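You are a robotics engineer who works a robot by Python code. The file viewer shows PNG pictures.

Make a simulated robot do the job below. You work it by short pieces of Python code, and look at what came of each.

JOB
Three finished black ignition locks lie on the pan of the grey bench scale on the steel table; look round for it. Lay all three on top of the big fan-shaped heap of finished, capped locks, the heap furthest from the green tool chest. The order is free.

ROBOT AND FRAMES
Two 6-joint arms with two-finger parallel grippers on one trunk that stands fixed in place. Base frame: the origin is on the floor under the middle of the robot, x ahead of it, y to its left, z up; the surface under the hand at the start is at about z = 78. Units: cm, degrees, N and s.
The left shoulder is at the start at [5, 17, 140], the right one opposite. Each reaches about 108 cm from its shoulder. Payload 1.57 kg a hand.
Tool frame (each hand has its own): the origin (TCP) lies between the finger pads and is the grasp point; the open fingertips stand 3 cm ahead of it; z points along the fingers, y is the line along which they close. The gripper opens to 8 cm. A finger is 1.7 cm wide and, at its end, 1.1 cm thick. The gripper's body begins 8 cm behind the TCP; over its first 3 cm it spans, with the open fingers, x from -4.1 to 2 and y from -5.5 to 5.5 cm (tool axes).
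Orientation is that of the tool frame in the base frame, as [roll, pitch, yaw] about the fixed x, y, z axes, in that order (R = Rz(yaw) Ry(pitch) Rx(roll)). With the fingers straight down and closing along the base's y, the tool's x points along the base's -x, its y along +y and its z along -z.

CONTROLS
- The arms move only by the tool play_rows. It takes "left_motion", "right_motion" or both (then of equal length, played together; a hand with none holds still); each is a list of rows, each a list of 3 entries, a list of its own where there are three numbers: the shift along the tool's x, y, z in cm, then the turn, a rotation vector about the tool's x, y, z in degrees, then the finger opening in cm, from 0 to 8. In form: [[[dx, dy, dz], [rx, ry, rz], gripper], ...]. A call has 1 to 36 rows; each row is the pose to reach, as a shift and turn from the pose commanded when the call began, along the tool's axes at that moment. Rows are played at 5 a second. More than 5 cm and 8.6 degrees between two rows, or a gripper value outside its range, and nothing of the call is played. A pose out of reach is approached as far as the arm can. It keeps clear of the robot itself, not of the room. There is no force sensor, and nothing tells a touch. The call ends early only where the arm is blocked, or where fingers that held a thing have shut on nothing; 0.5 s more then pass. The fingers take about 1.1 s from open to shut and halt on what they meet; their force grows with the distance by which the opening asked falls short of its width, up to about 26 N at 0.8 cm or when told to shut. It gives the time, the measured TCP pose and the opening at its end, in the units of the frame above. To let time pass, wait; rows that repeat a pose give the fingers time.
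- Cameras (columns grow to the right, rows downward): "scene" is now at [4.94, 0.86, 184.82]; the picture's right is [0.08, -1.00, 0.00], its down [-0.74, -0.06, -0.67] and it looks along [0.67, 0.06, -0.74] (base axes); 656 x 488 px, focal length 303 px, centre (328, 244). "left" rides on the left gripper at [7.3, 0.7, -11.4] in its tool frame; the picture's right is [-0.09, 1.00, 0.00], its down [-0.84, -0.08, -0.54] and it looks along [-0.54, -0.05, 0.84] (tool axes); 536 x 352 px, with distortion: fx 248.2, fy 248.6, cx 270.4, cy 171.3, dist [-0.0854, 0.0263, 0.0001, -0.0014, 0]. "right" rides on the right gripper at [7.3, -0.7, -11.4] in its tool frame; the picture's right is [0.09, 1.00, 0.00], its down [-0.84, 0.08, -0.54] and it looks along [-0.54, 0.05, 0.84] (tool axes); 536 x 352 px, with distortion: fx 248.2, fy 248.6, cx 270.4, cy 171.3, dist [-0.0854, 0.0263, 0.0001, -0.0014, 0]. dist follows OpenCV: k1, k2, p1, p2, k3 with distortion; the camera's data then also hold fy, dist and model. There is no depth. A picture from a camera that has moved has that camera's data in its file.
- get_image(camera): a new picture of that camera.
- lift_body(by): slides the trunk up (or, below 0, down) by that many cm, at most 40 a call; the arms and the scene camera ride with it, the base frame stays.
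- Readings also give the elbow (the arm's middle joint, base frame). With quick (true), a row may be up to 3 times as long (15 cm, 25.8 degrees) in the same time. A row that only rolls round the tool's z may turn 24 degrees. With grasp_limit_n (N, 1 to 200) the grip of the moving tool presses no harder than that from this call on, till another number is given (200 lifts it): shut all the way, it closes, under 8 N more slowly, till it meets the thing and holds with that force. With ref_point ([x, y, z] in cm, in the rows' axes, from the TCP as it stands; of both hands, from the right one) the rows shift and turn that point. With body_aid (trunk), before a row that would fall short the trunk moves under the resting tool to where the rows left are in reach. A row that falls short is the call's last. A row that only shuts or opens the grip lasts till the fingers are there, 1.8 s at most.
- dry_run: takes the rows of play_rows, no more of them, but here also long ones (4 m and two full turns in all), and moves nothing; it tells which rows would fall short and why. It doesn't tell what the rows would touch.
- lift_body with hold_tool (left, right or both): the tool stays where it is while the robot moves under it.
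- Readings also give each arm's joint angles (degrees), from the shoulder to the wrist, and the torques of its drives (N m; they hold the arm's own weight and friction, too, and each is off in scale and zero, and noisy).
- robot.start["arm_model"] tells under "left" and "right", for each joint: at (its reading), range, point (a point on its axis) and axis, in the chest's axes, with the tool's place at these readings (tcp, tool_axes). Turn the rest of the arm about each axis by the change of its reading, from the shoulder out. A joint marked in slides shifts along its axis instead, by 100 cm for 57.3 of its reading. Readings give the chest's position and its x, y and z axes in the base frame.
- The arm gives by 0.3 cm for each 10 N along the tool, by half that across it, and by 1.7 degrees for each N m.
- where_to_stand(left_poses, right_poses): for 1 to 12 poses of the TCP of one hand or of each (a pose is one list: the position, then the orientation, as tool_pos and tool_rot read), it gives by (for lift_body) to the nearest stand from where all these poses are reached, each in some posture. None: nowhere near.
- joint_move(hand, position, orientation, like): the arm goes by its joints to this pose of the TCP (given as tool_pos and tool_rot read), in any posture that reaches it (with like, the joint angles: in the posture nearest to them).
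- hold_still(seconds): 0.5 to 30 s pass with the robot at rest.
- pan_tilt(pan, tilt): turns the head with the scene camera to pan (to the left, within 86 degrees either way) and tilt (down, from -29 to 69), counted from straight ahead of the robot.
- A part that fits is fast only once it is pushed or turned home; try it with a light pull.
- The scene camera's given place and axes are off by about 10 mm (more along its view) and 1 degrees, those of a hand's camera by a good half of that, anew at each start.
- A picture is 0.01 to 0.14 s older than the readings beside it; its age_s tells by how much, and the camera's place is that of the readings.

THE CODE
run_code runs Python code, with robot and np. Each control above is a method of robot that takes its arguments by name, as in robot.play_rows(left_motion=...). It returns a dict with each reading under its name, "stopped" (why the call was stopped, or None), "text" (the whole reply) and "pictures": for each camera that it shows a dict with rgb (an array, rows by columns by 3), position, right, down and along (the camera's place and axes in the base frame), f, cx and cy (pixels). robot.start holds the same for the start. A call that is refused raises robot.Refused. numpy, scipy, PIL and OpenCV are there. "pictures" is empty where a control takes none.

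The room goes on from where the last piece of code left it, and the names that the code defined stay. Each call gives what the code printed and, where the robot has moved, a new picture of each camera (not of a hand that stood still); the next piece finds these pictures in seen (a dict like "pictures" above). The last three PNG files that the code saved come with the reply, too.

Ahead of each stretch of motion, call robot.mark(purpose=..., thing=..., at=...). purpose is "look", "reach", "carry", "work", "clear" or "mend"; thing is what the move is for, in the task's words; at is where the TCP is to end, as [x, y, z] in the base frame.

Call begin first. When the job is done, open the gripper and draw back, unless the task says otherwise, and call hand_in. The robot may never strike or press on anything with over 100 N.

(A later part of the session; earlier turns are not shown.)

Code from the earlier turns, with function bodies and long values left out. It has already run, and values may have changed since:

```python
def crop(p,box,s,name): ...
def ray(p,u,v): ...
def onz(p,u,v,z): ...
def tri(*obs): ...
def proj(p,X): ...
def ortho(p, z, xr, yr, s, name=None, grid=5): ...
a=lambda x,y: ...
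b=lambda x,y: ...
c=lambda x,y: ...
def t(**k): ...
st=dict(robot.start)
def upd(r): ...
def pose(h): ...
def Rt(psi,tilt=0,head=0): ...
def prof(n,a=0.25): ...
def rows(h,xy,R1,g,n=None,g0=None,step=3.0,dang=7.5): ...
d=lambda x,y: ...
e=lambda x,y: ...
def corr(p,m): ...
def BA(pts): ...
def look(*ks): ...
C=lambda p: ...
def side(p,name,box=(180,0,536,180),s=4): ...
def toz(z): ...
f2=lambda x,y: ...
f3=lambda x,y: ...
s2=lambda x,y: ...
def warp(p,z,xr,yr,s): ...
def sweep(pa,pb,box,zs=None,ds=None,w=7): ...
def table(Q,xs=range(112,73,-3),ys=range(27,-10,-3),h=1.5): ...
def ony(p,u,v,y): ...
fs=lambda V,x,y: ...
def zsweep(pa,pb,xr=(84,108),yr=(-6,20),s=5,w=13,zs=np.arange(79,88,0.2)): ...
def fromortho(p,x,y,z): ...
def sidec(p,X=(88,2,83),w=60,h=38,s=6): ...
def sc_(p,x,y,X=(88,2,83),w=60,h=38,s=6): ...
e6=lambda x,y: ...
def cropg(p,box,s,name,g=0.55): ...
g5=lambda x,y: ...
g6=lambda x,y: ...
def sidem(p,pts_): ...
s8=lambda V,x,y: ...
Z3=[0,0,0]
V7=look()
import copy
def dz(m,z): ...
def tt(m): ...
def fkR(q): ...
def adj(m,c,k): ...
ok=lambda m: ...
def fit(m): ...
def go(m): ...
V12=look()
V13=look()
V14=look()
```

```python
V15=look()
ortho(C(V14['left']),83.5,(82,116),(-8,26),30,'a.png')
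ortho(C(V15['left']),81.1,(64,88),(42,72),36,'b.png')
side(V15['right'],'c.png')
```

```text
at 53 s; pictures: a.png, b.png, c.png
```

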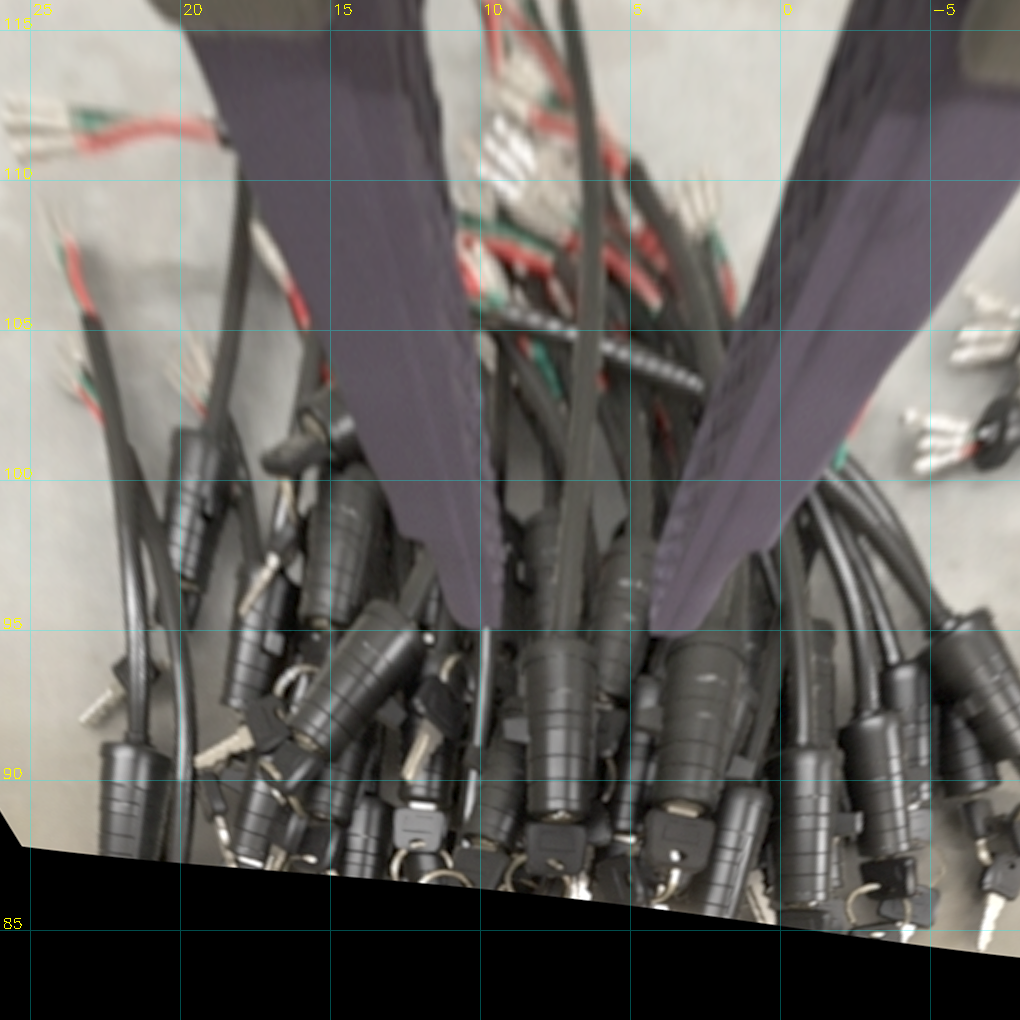

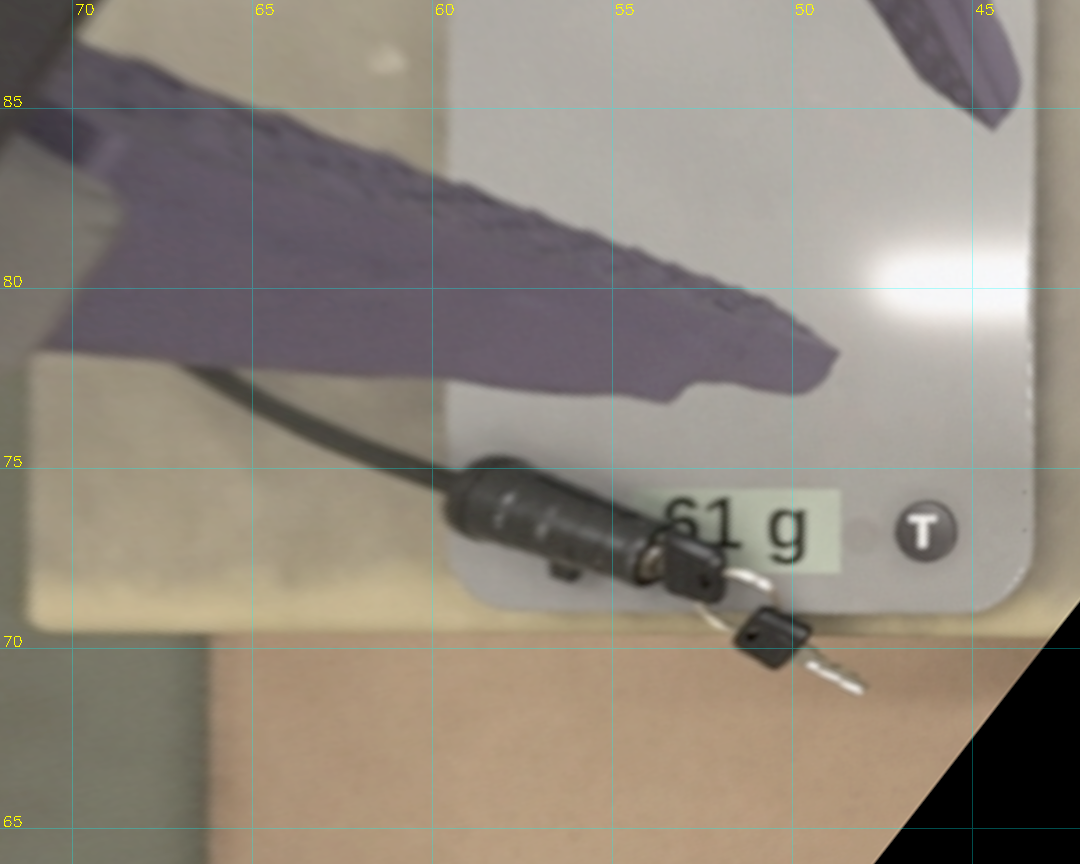

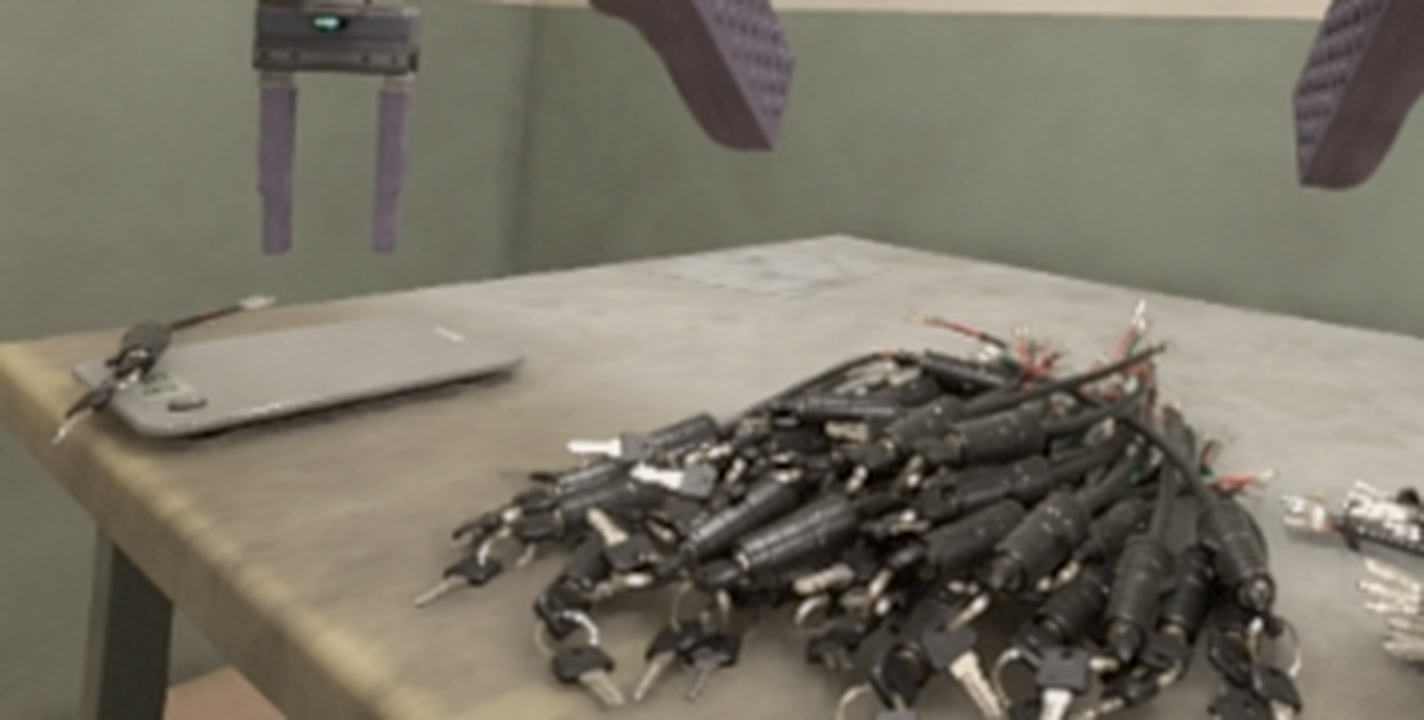

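```python
robot.mark(purpose='reach',thing='third black ignition lock on the scale',at=[73.85,57.6,83.25])
go(rows('left',(73.85,57.6),Rt(71),5,g0=4.65,step=2.6))
V16=look()
ortho(C(V16['left']),81.1,(64,90),(48,78),36,'b.png')
```

```text
c [-0.1 -0.   0.1  0.2  0.3] k [0.3 0.4 0.5 0.6 0.7]
stopped: None t 54.9
  left_tool_pos [73.63, 58.03, 91.31]
  left_tool_rot [179.9, 0.1, -109.1]
  left_width 4.93
  left_joint angles [30.8, 0.0, 11.4, 11.4, -0.2, -90.0, 40.1]
  left_joint torques [-0.59, 0.02, -0.13, -0.13, -0.03, -0.07, 0.02]
  right_tool_pos [63.94, -16.06, 102.24]
  chest position [0.02, 0.19, 113.31]
at 55 s; pictures: scene, left, b.png
```

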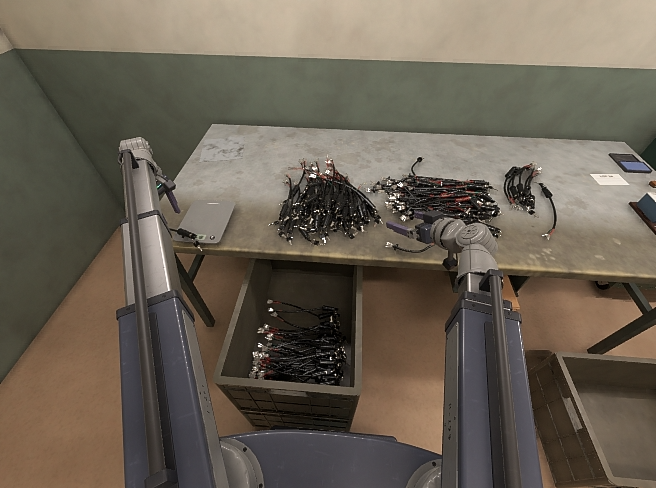

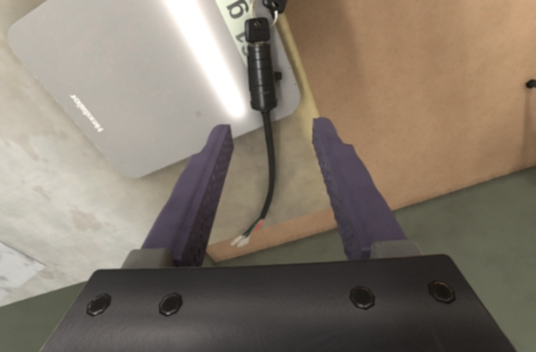

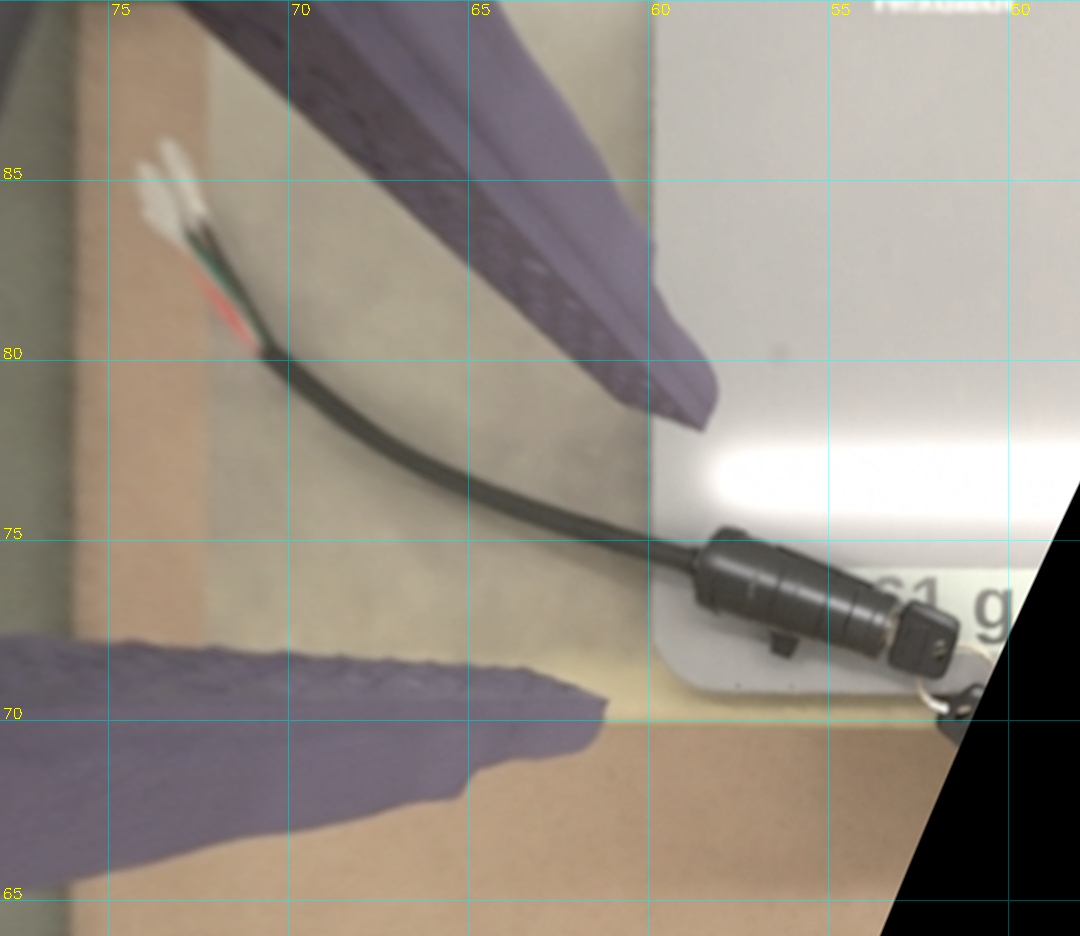

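```python
robot.mark(purpose='reach',thing='third black ignition lock on the scale',at=[74.0,57.45,83.25])
go(rows('left',(74.0,57.45),Rt(71),4.93,n=2))
toz(83.25)
V17=look('left')
cropg(V17['left'],(160,0,380,180),4,'a.png',g=0.8)
upd(robot.play_rows(left_motion=[[Z3,Z3,0]],grasp_limit_n=22))
if 1.6<st['left_width']<3.2:
    robot.mark(purpose='carry',thing='third black ignition lock to the top of the fan-shaped heap',at=[91.5,11.2,87.4])
    toz(96.5)
V18=look()
side(V18['right'],'b.png')
Xz,bz=zsweep(C(V13['left']),C(V7['left']),s=8,w=13,zs=np.arange(79,88,0.1))
table(Xz[bz>0.85],range(106,84,-1),range(18,6,-1),0.5)
```

```text
c [-0.4 -0.3 -0.2 -0.1 -0.   0.1] k [-0.35 -0.25 -0.15 -0.05  0.05]
stopped: None t 55.7
  left_tool_pos [73.91, 57.36, 91.26]
  left_tool_rot [179.9, 0.2, -109.2]
  left_width 4.93
  left_joint angles [30.3, 0.0, 11.4, 11.4, -0.3, -90.0, 40.5]
  left_joint torques [-0.93, 0.01, 0.19, 0.27, 0.05, -0.03, 0.03]
  right_tool_pos [63.94, -16.07, 102.24]
  chest position [0.02, 0.19, 113.31]
stopped: None t 57.2
  left_tool_pos [73.82, 57.42, 83.42]
  left_tool_rot [179.9, 0.2, -109.2]
  left_width 4.93
  left_joint angles [30.3, 0.0, 11.4, 11.4, -0.2, -90.0, 40.5]
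  left_joint torques [-0.35, 0.0, -0.23, -0.25, -0.05, -0.03, 0.01]
  right_tool_pos [63.76, -16.06, 94.3]
  chest position [0.08, 0.01, 105.26]
stopped: None t 58.9
  left_tool_pos [73.8, 57.45, 83.41]
  left_tool_rot [179.7, -0.1, -108.8]
  left_width 2.16
  left_joint angles [30.3, 0.0, 11.4, 11.4, -0.2, -90.1, 40.7]
  left_joint torques [0.13, 0.01, 0.11, 0.2, 0.04, -0.09, -0.03]
  right_tool_pos [63.77, -16.05, 94.28]
  chest position [0.09, 0.01, 105.26]
stopped: None t 61.0
  left_tool_pos [73.98, 57.24, 96.42]
  left_tool_rot [179.7, -0.1, -108.9]
  left_width 2.16
  left_joint angles [30.3, 0.0, 11.4, 11.4, -0.2, -90.1, 40.8]
  left_joint torques [-0.49, 0.01, 0.33, 0.39, -0.02, -0.07, 0.0]
  right_tool_pos [63.95, -15.97, 107.36]
  chest position [-0.04, 0.03, 118.34]
        18    17    16    15    14    13    12    11    10     9     8     7
 106  79.8  82.3  82.9  83.1     .     .     .     .     .     .     .     .
 105  84.2  80.6  83.2  83.5  79.4  79.9     .     .     .     .     .     .
 104     .  81.4  83.6  83.7  79.8  80.1     .     .     .     .     .     .
 103     .     .     .  82.3  82.3  80.3     .     .     .     .     .     .
 102     .     .     .  83.2  83.3  80.5     .     .     .     .     .     .
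 101  81.7     .  80.2  84.0  83.9  84.3     .     .     .     .     .     .
 100  82.2     .  80.5  81.7  82.9  85.3     .     .     .     .     .     .
  99  82.2     .     .  82.0  83.0  85.9  86.1     .     .     .     .     .
  98  82.3     .     .  82.6  83.0  86.3  82.8     .     .     .     .     .
  97  82.2     .     .  83.1  83.4  83.3  83.2     .     .     .     .  79.1
  96  81.5  82.1     .     .     .  83.3  83.4     .  84.6     .     .  83.5
  95  81.8  82.3     .     .     .  83.3  83.5     .  87.5     .  83.9     .
  94  81.9  82.1  80.8  83.6  83.3  83.5  83.4  82.6     .     .  84.5     .
  93     .     .  81.1  82.4  83.8  84.0  83.8  82.9     .     .     .     .
  92  82.6     .  82.1  84.0  84.3  82.9  83.0  83.3     .     .     .     .
  91  82.6     .  84.1  84.2  84.9  85.0  83.3  83.0  80.4  80.4     .     .
  90     .     .  82.3  82.2     .  83.6  81.6     .     .     .  79.9     .
  89     .  82.4  82.3  80.5  80.8  81.3  81.8     .     .     .  80.6     .
  88     .  82.1  82.4  80.6  80.8  81.4  81.4     .     .     .     .     .
  87     .     .     .  80.4     .  79.0  80.0  81.9  82.7     .     .     .
  86     .     .     .     .     .  80.9     .  83.6  83.5  84.0  84.0  83.0
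  85     .     .     .     .     .     .     .     .     .     .     .  82.5
at 61 s; pictures: scene, right, left, a.png, b.png
```

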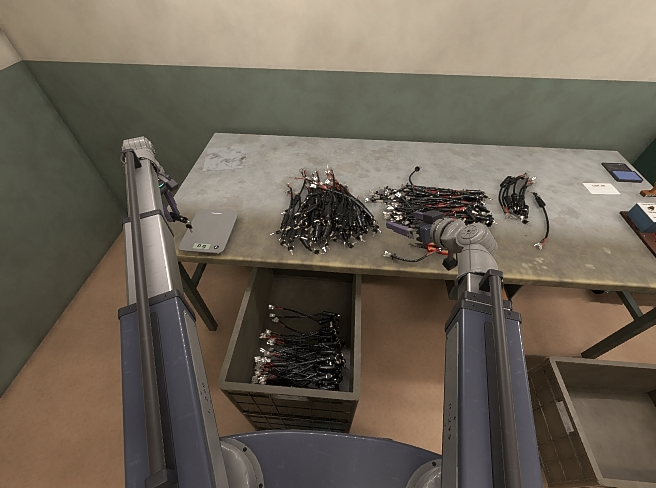

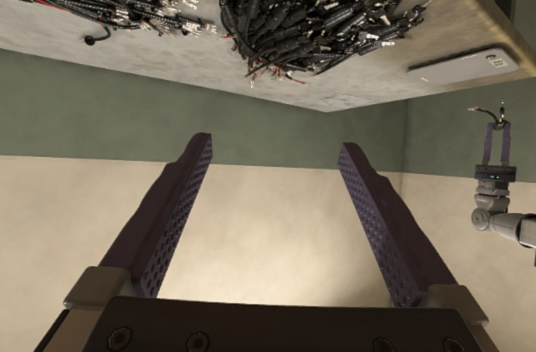

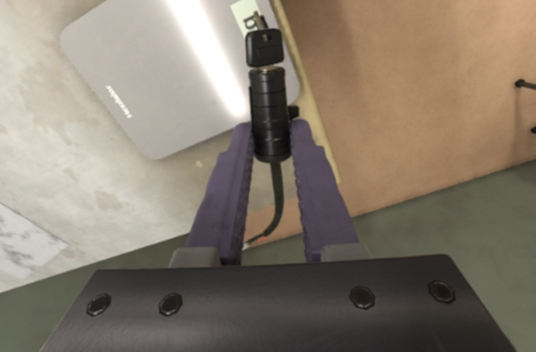

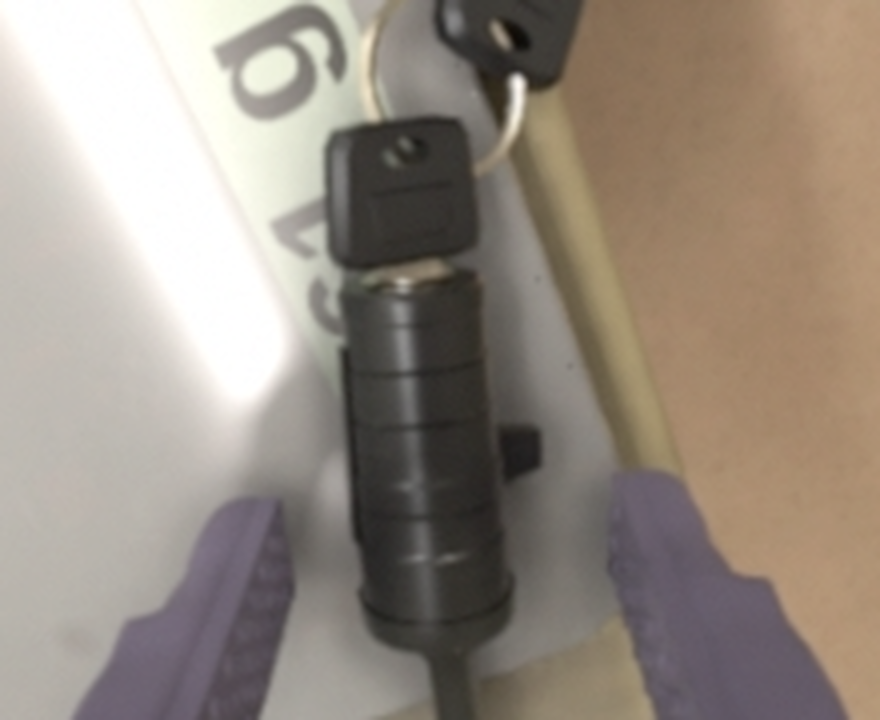

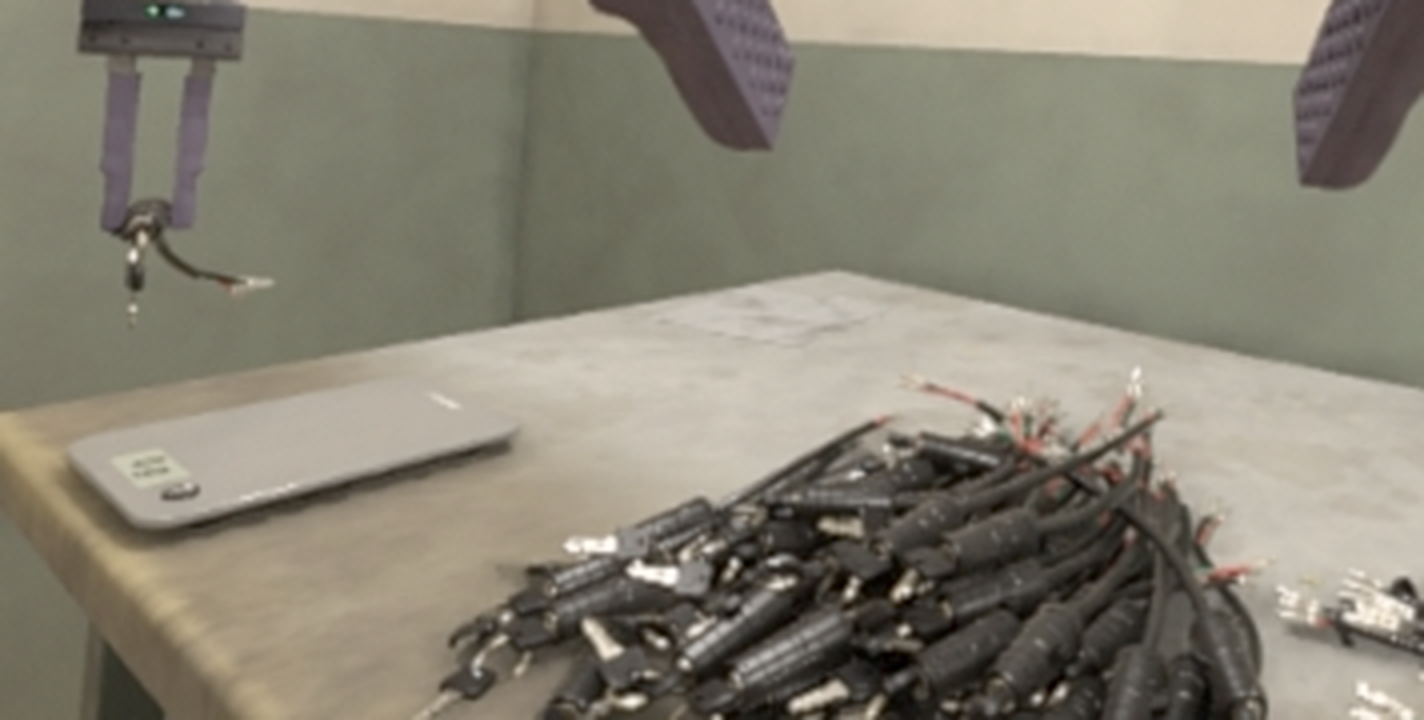

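```python
def fit(m):
    dn=pose('left')[1].inv().apply([0,0,-1]);n=len(m)
    s=np.array([np.linalg.norm(r_[0]) for r_ in m])
    def mk(kn,ov):
        o=copy.deepcopy(m[:kn[-1]+1])
        for i,r_ in enumerate(o): r_[0]=(np.array(r_[0])+dn*np.interp(s[i],s[kn],ov)).round(3).tolist()
        return o
    kn=[];ov=[]
    for i in sorted(set([0]+list(range(5,n-3,4))+[n-1])):
        c0=ov[-1] if ov else 0
        good=[c for c in c0+np.arange(-0.5,0.51,0.05) if ok(mk(kn+[i],ov+[c]))]
        kn.append(i);ov.append((min(good)+max(good))/2);print(i,round(min(good),2),round(max(good),2),end=' | ')
    o=mk(kn,ov);assert ok(o);return o
robot.mark(purpose='carry',thing='third black ignition lock to the top of the fan-shaped heap',at=[93.2,11.1,87.4])
go(rows('left',(93.2,11.1),Rt(3,7,3),0,step=3.0))
V19=look()
side(V19['right'],'b.png',box=(180,0,420,140),s=6)
ortho(C(V19['left']),83.5,(82,122),(-10,28),26,'a.png')
```

```text
0 -0.2 0.25 | 5 -0.33 0.12 | 9 -0.25 0.2 | 13 0.02 0.47 | 17 0.05 0.55 | 21 -0.05 0.4 | stopped: None t 64.6
  left_tool_pos [88.82, 21.26, 96.58]
  left_tool_rot [-179.2, 5.9, -162.3]
  left_width 2.16
  left_joint angles [2.8, 0.0, 11.9, 11.9, -0.7, -84.1, 15.0]
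  left_joint torques [0.18, 0.01, 0.25, 0.24, 0.08, 0.0, -0.01]
  right_tool_pos [63.96, -16.0, 107.37]
  chest position [-0.03, -0.02, 118.34]
Traceback (most recent call last):
  File "code32", line 16, in <module>
    go(rows('left',(93.2,11.1),Rt(3,7,3),0,step=3.0))
    ~~^^^^^^^^^^^^^^^^^^^^^^^^^^^^^^^^^^^^^^^^^^^^^^^
  File "code23", line 24, in go
    assert 'out of reach' not in r['text'] and not r['stopped'],r['text']
           ^^^^^^^^^^^^^^^^^^^^^^^^^^^^^^^^^^^^^^^^^^^^^^^^^^^^
AssertionError: time: 64.6
left_tool_pos: [88.82, 21.26, 96.58]
left_tool_rot: [-179.2, 5.9, -162.3]
left_width: 2.16
left_joint angles: [2.8, 0.0, 11.9, 11.9, -0.7, -84.1, 15.0]
left_joint torques: [0.18, 0.01, 0.25, 0.24, 0.08, 0.0, -0.01]
left_elbow: [76.24, 20.24, 118.26]
left hand out of reach, approached as far as the arm can: row 16 (row 16: the arm can't take that pose from this posture; short by 1.1 cm and 1.0 degrees)
right_tool_pos: [63.96, -16.0, 107.37]
right_tool_rot: [179.7, 60.0, -150.3]
right_width: 7.98
right_joint angles: [11.5, 0.0, 0.2, 1.7, 48.9, -49.5, -60.3]
right_joint torques: [0.48, -0.03, -0.11, -0.3, 0.54, 0.43, -0.02]
right_elbow: [37.3, -23.38, 118.66]
left joints allow a turn about the tool's z of: [180.0, -150.0]
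trunk travel left (down, up): [-69.0, 28.0]
chest position: [-0.03, -0.02, 118.34]
chest axes: [[1.0, 0.0001, -0.0006], [-0.0001, 1.0, 0.0], [0.0006, 0.0, 1.0]]
head pan, tilt: [4.8, 47.9]
at 65 s; pictures: scene, left
```

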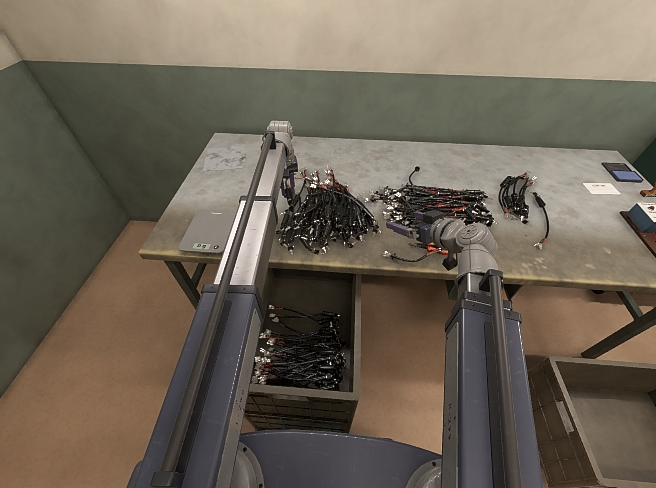

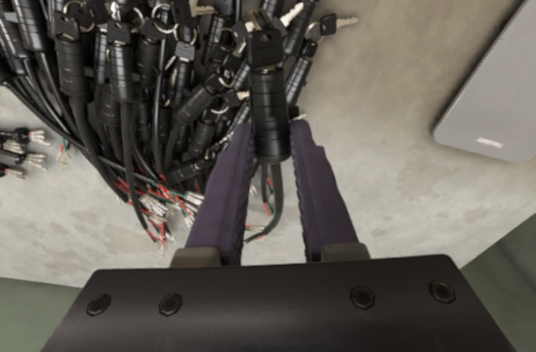

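```python
V19a=look('left')
robot.mark(purpose='carry',thing='third black ignition lock to the top of the fan-shaped heap',at=[93.2,11.1,87.4])
go(rows('left',(93.2,11.2),Rt(3,7,3),0,step=2.2))
V19=look()
side(V19['right'],'b.png',box=(180,0,420,140),s=6)
ortho(C(V19['left']),83.5,(82,122),(-10,28),26,'a.png')
Xz,bz=zsweep(C(V19a['left']),C(V14['left']),s=8,w=11,zs=np.arange(79,87,0.1))
table(Xz[bz>0.7],range(100,85,-1),range(18,5,-1),0.5)
```

```text
0 -0.2 0.25 | 6 -0.28 0.17 | stopped: None t 66.9
  left_tool_pos [93.44, 11.13, 96.52]
  left_tool_rot [-180.0, 7.1, -177.0]
  left_width 2.16
  left_joint angles [-4.0, 0.0, 13.1, 13.1, -0.8, -82.9, 7.0]
  left_joint torques [0.32, 0.01, 0.12, 0.2, 0.05, 0.04, 0.03]
  right_tool_pos [64.02, -16.09, 107.37]
  chest position [0.09, -0.13, 118.46]
        18    17    16    15    14    13    12    11    10     9     8     7     6
 100  81.2  86.9  86.7  84.7  84.3     .  82.3  84.5  84.2  86.9  86.9  83.0  81.8
  99  86.0  86.9  86.9  83.4  83.5  86.5  81.6     .  84.2  86.9  82.0  84.7  86.1
  98  86.0  86.5  86.6  83.2  82.9  86.7  82.0     .  85.7  82.7  81.9  84.7  85.9
  97  81.3  83.0  82.6  83.0  83.7  82.7  82.3  83.8  84.0  82.7  82.0  84.8  81.4
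  96  81.7  81.3  83.1  83.3  86.9  82.6  79.0  83.4  82.9  82.7  85.4  84.8  84.4
  95  81.7  81.8  86.4  86.4  83.7  86.9  86.8  82.9  82.9  85.1  85.7  84.8  84.5
  94  86.8     .  86.7  86.6  84.0  83.7  84.5  83.0  82.9  85.5  85.6  84.9  84.5
  93     .  83.4     .  85.9  85.1  83.9     .  83.2  82.8  82.8  85.5  84.8  83.9
  92  82.3  84.7  84.2  84.8  84.7  82.1  83.3  82.9  82.7  86.0  84.8  84.8  83.8
  91  82.5  84.6  84.1  84.9  84.9  82.5  83.5  83.2  85.1  84.3  84.8  84.8  84.0
  90  81.6     .     .  85.0  85.0  83.6  81.8  85.3  85.1  84.1  84.8  84.8  83.6
  89  81.7     .  82.0  83.2  84.2  81.6  81.7  84.9  84.7  84.0  84.9  86.9  86.9
  88  81.7  82.0     .  82.7  84.4  81.8  82.1  84.5  84.4  84.2  84.7  86.9     .
  87     .  82.3     .     .  84.5  86.1  80.7     .  83.5     .  83.4  83.1  82.9
  86     .     .     .     .     .     .  80.8     .     .     .  80.0     .     .
at 67 s; pictures: scene, left, b.png, a.png
```

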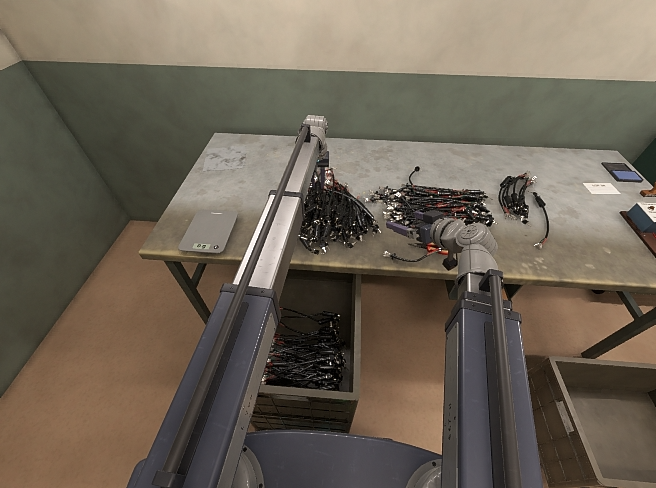

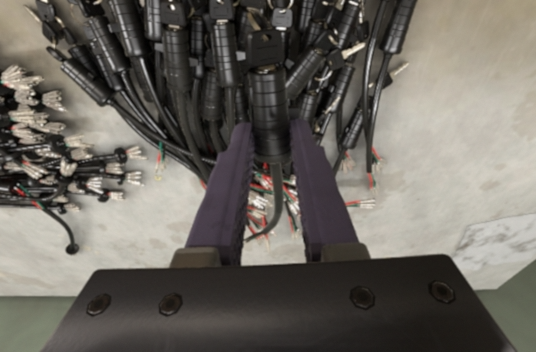

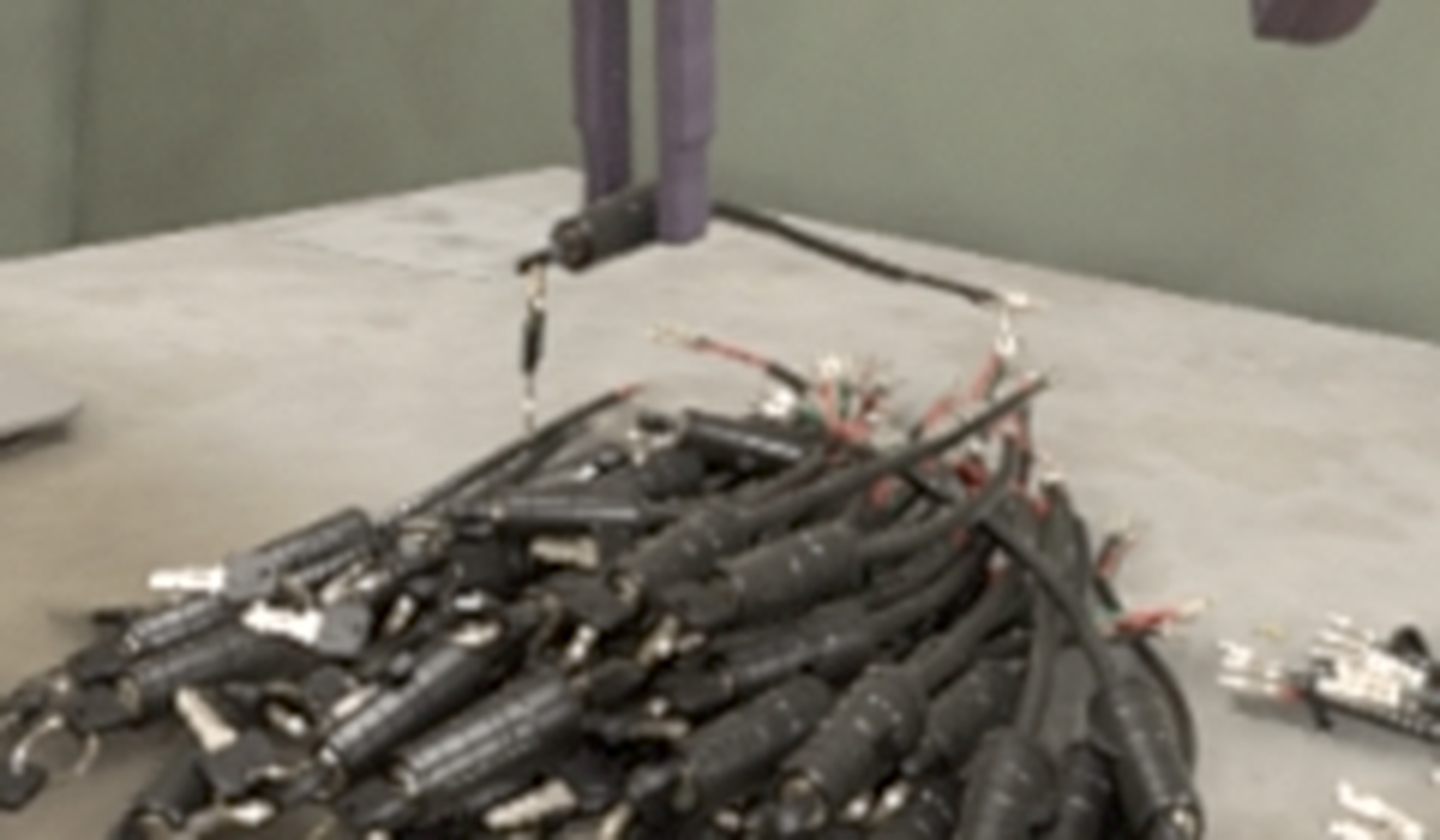

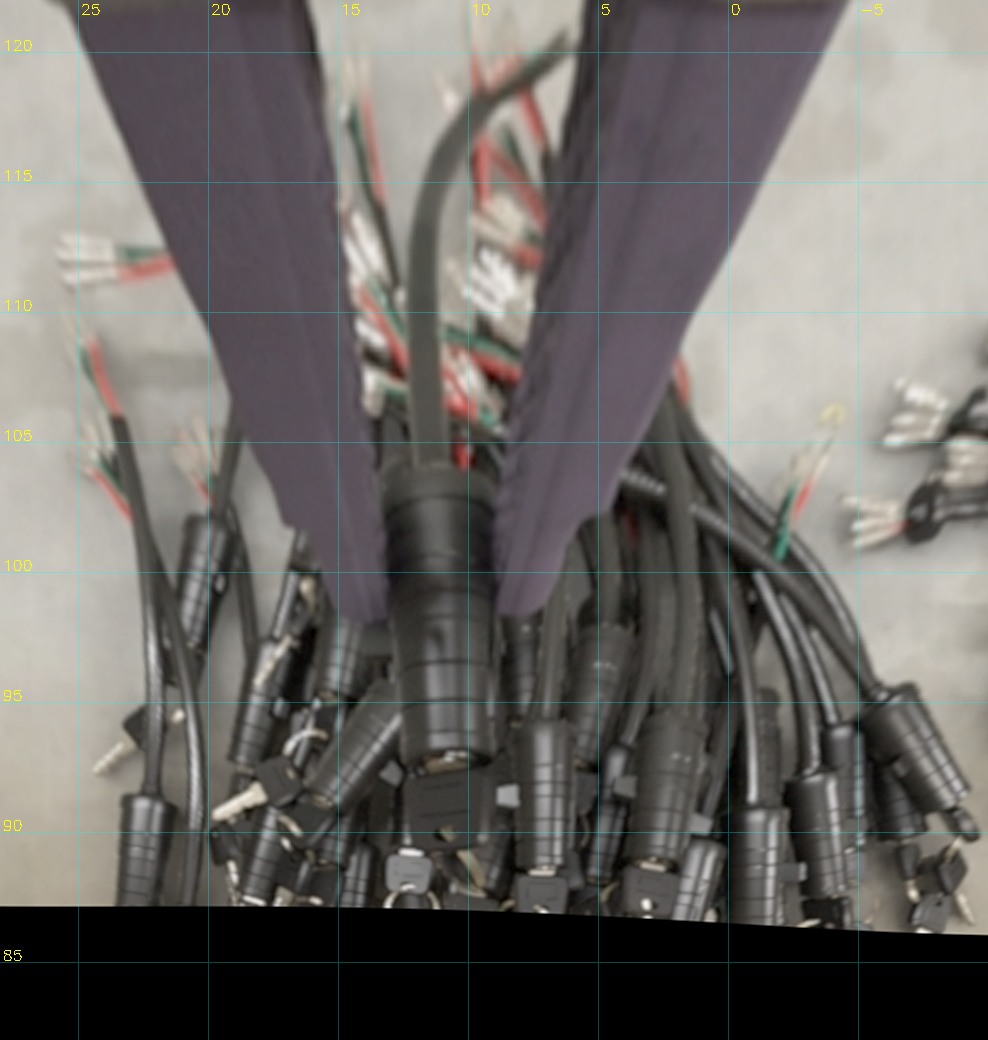

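```python
toz(87.4)
V20=look()
side(V20['right'],'b.png',box=(235,30,395,130),s=8)
cropg(V20['left'],(130,0,430,270),4,'a.png')
```

```text
stopped: None t 68.6
  left_tool_pos [93.31, 11.22, 87.36]
  left_tool_rot [-179.9, 6.9, -176.9]
  left_width 2.16
  left_joint angles [-3.9, 0.0, 13.1, 13.1, -0.8, -83.2, 7.0]
  left_joint torques [-0.62, 0.01, -0.18, -0.19, -0.02, 0.23, 0.03]
  right_tool_pos [63.93, -16.2, 98.21]
  chest position [0.01, -0.03, 109.33]
at 69 s; pictures: scene, right, left, b.png, a.png
```

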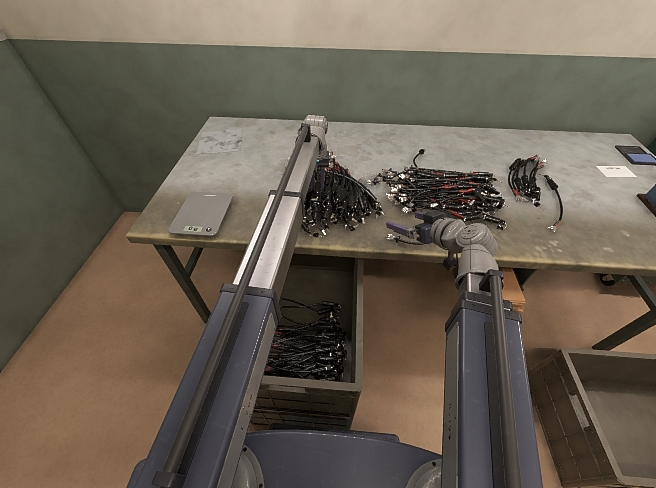

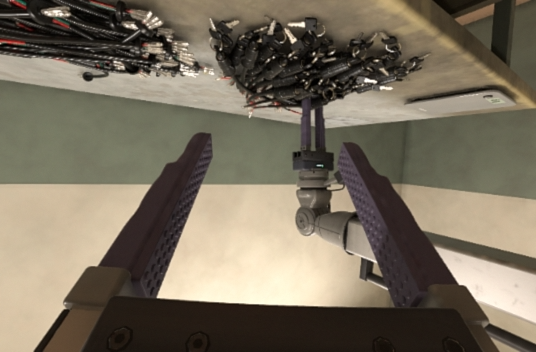

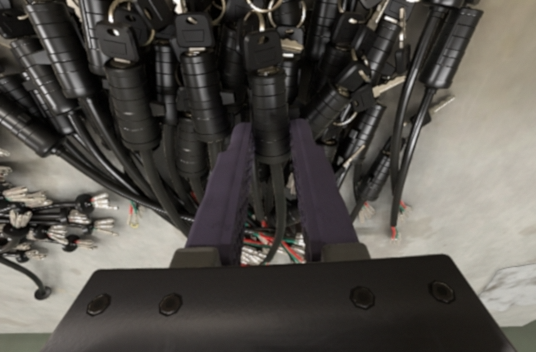

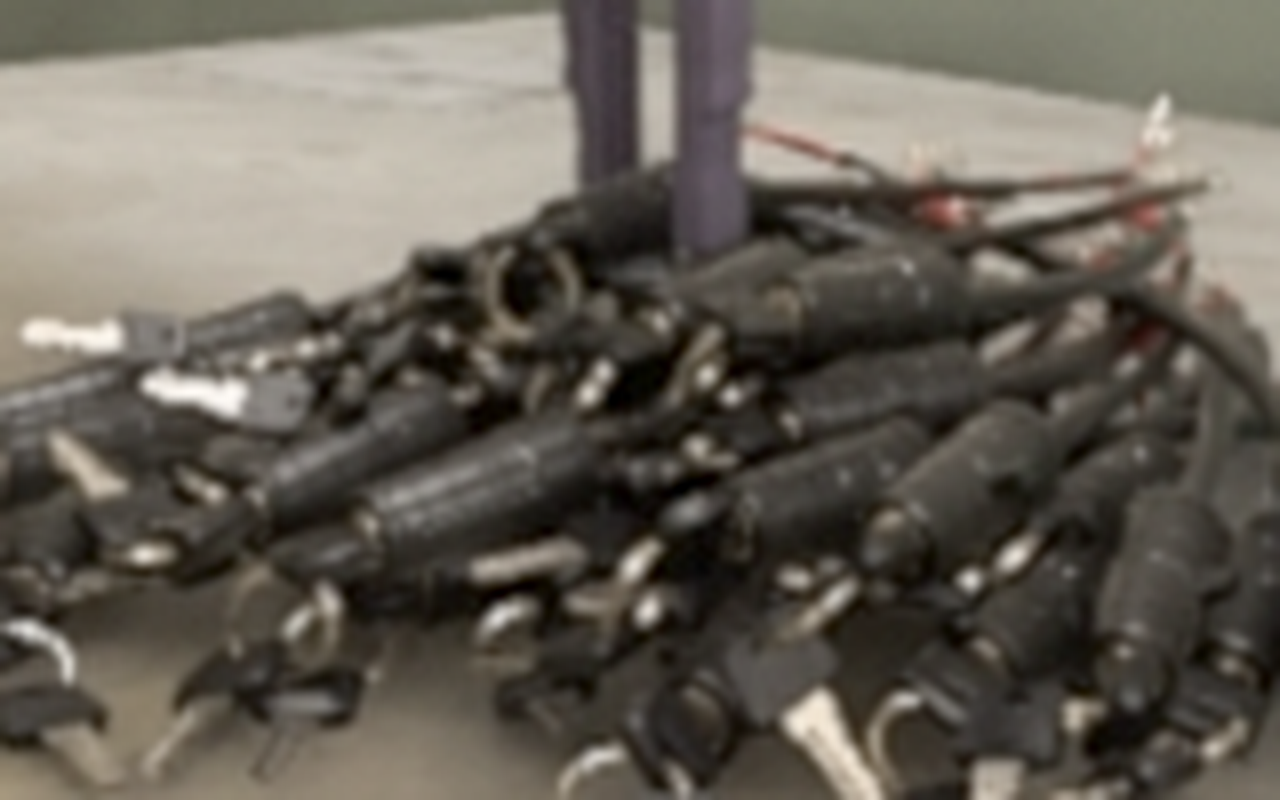

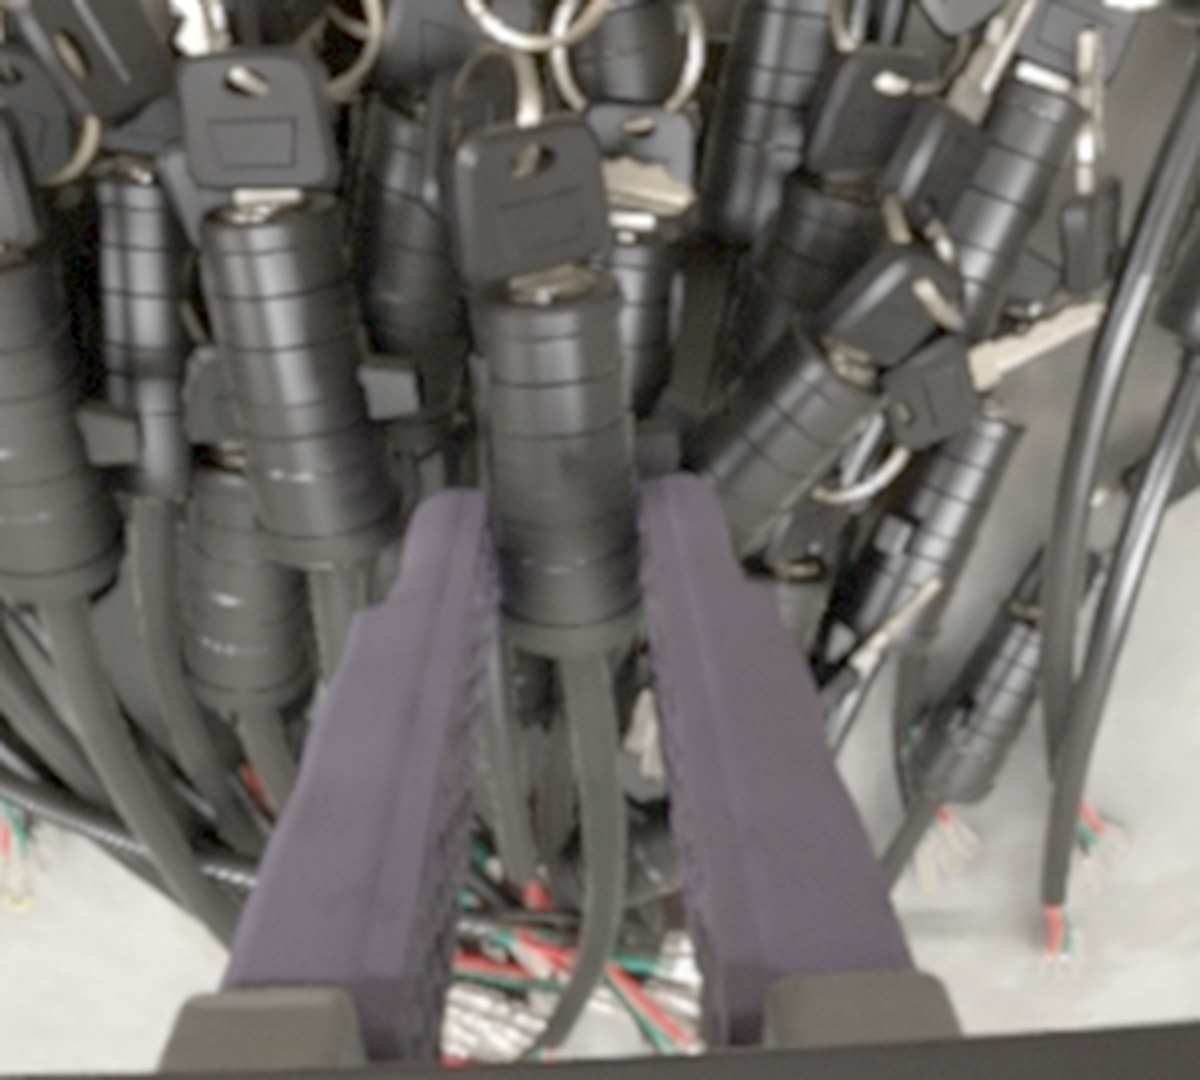

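```python
robot.mark(purpose='clear',thing='third black ignition lock on the heap',at=[93.3,11.2,100])
upd(robot.play_rows(left_motion=[[Z3,Z3,2.6],[Z3,Z3,3.3]]))
toz(100)
V21=look()
side(V21['right'],'b.png',box=(180,0,420,140),s=6)
cropg(V21['left'],(110,0,430,270),4,'a.png')
```

```text
stopped: None t 71.1
  left_tool_pos [93.28, 11.34, 87.35]
  left_tool_rot [-180.0, 6.8, -177.0]
  left_width 3.29
  left_joint angles [-3.9, 0.0, 13.1, 13.1, -0.8, -83.2, 7.0]
  left_joint torques [0.07, 0.01, -0.25, -0.25, 0.03, 0.13, -0.04]
  right_tool_pos [63.93, -16.2, 98.2]
  chest position [0.0, -0.03, 109.33]
stopped: None t 73.1
  left_tool_pos [93.32, 11.35, 100.06]
  left_tool_rot [-180.0, 6.7, -177.0]
  left_width 3.29
  left_joint angles [-3.9, 0.0, 13.1, 13.1, -0.8, -83.3, 7.0]
  left_joint torques [-0.2, 0.01, -0.32, -0.32, -0.02, 0.1, -0.01]
  right_tool_pos [63.88, -16.17, 110.78]
  chest position [0.22, -0.05, 122.09]
at 73 s; pictures: scene, right, left, b.png, a.png
```

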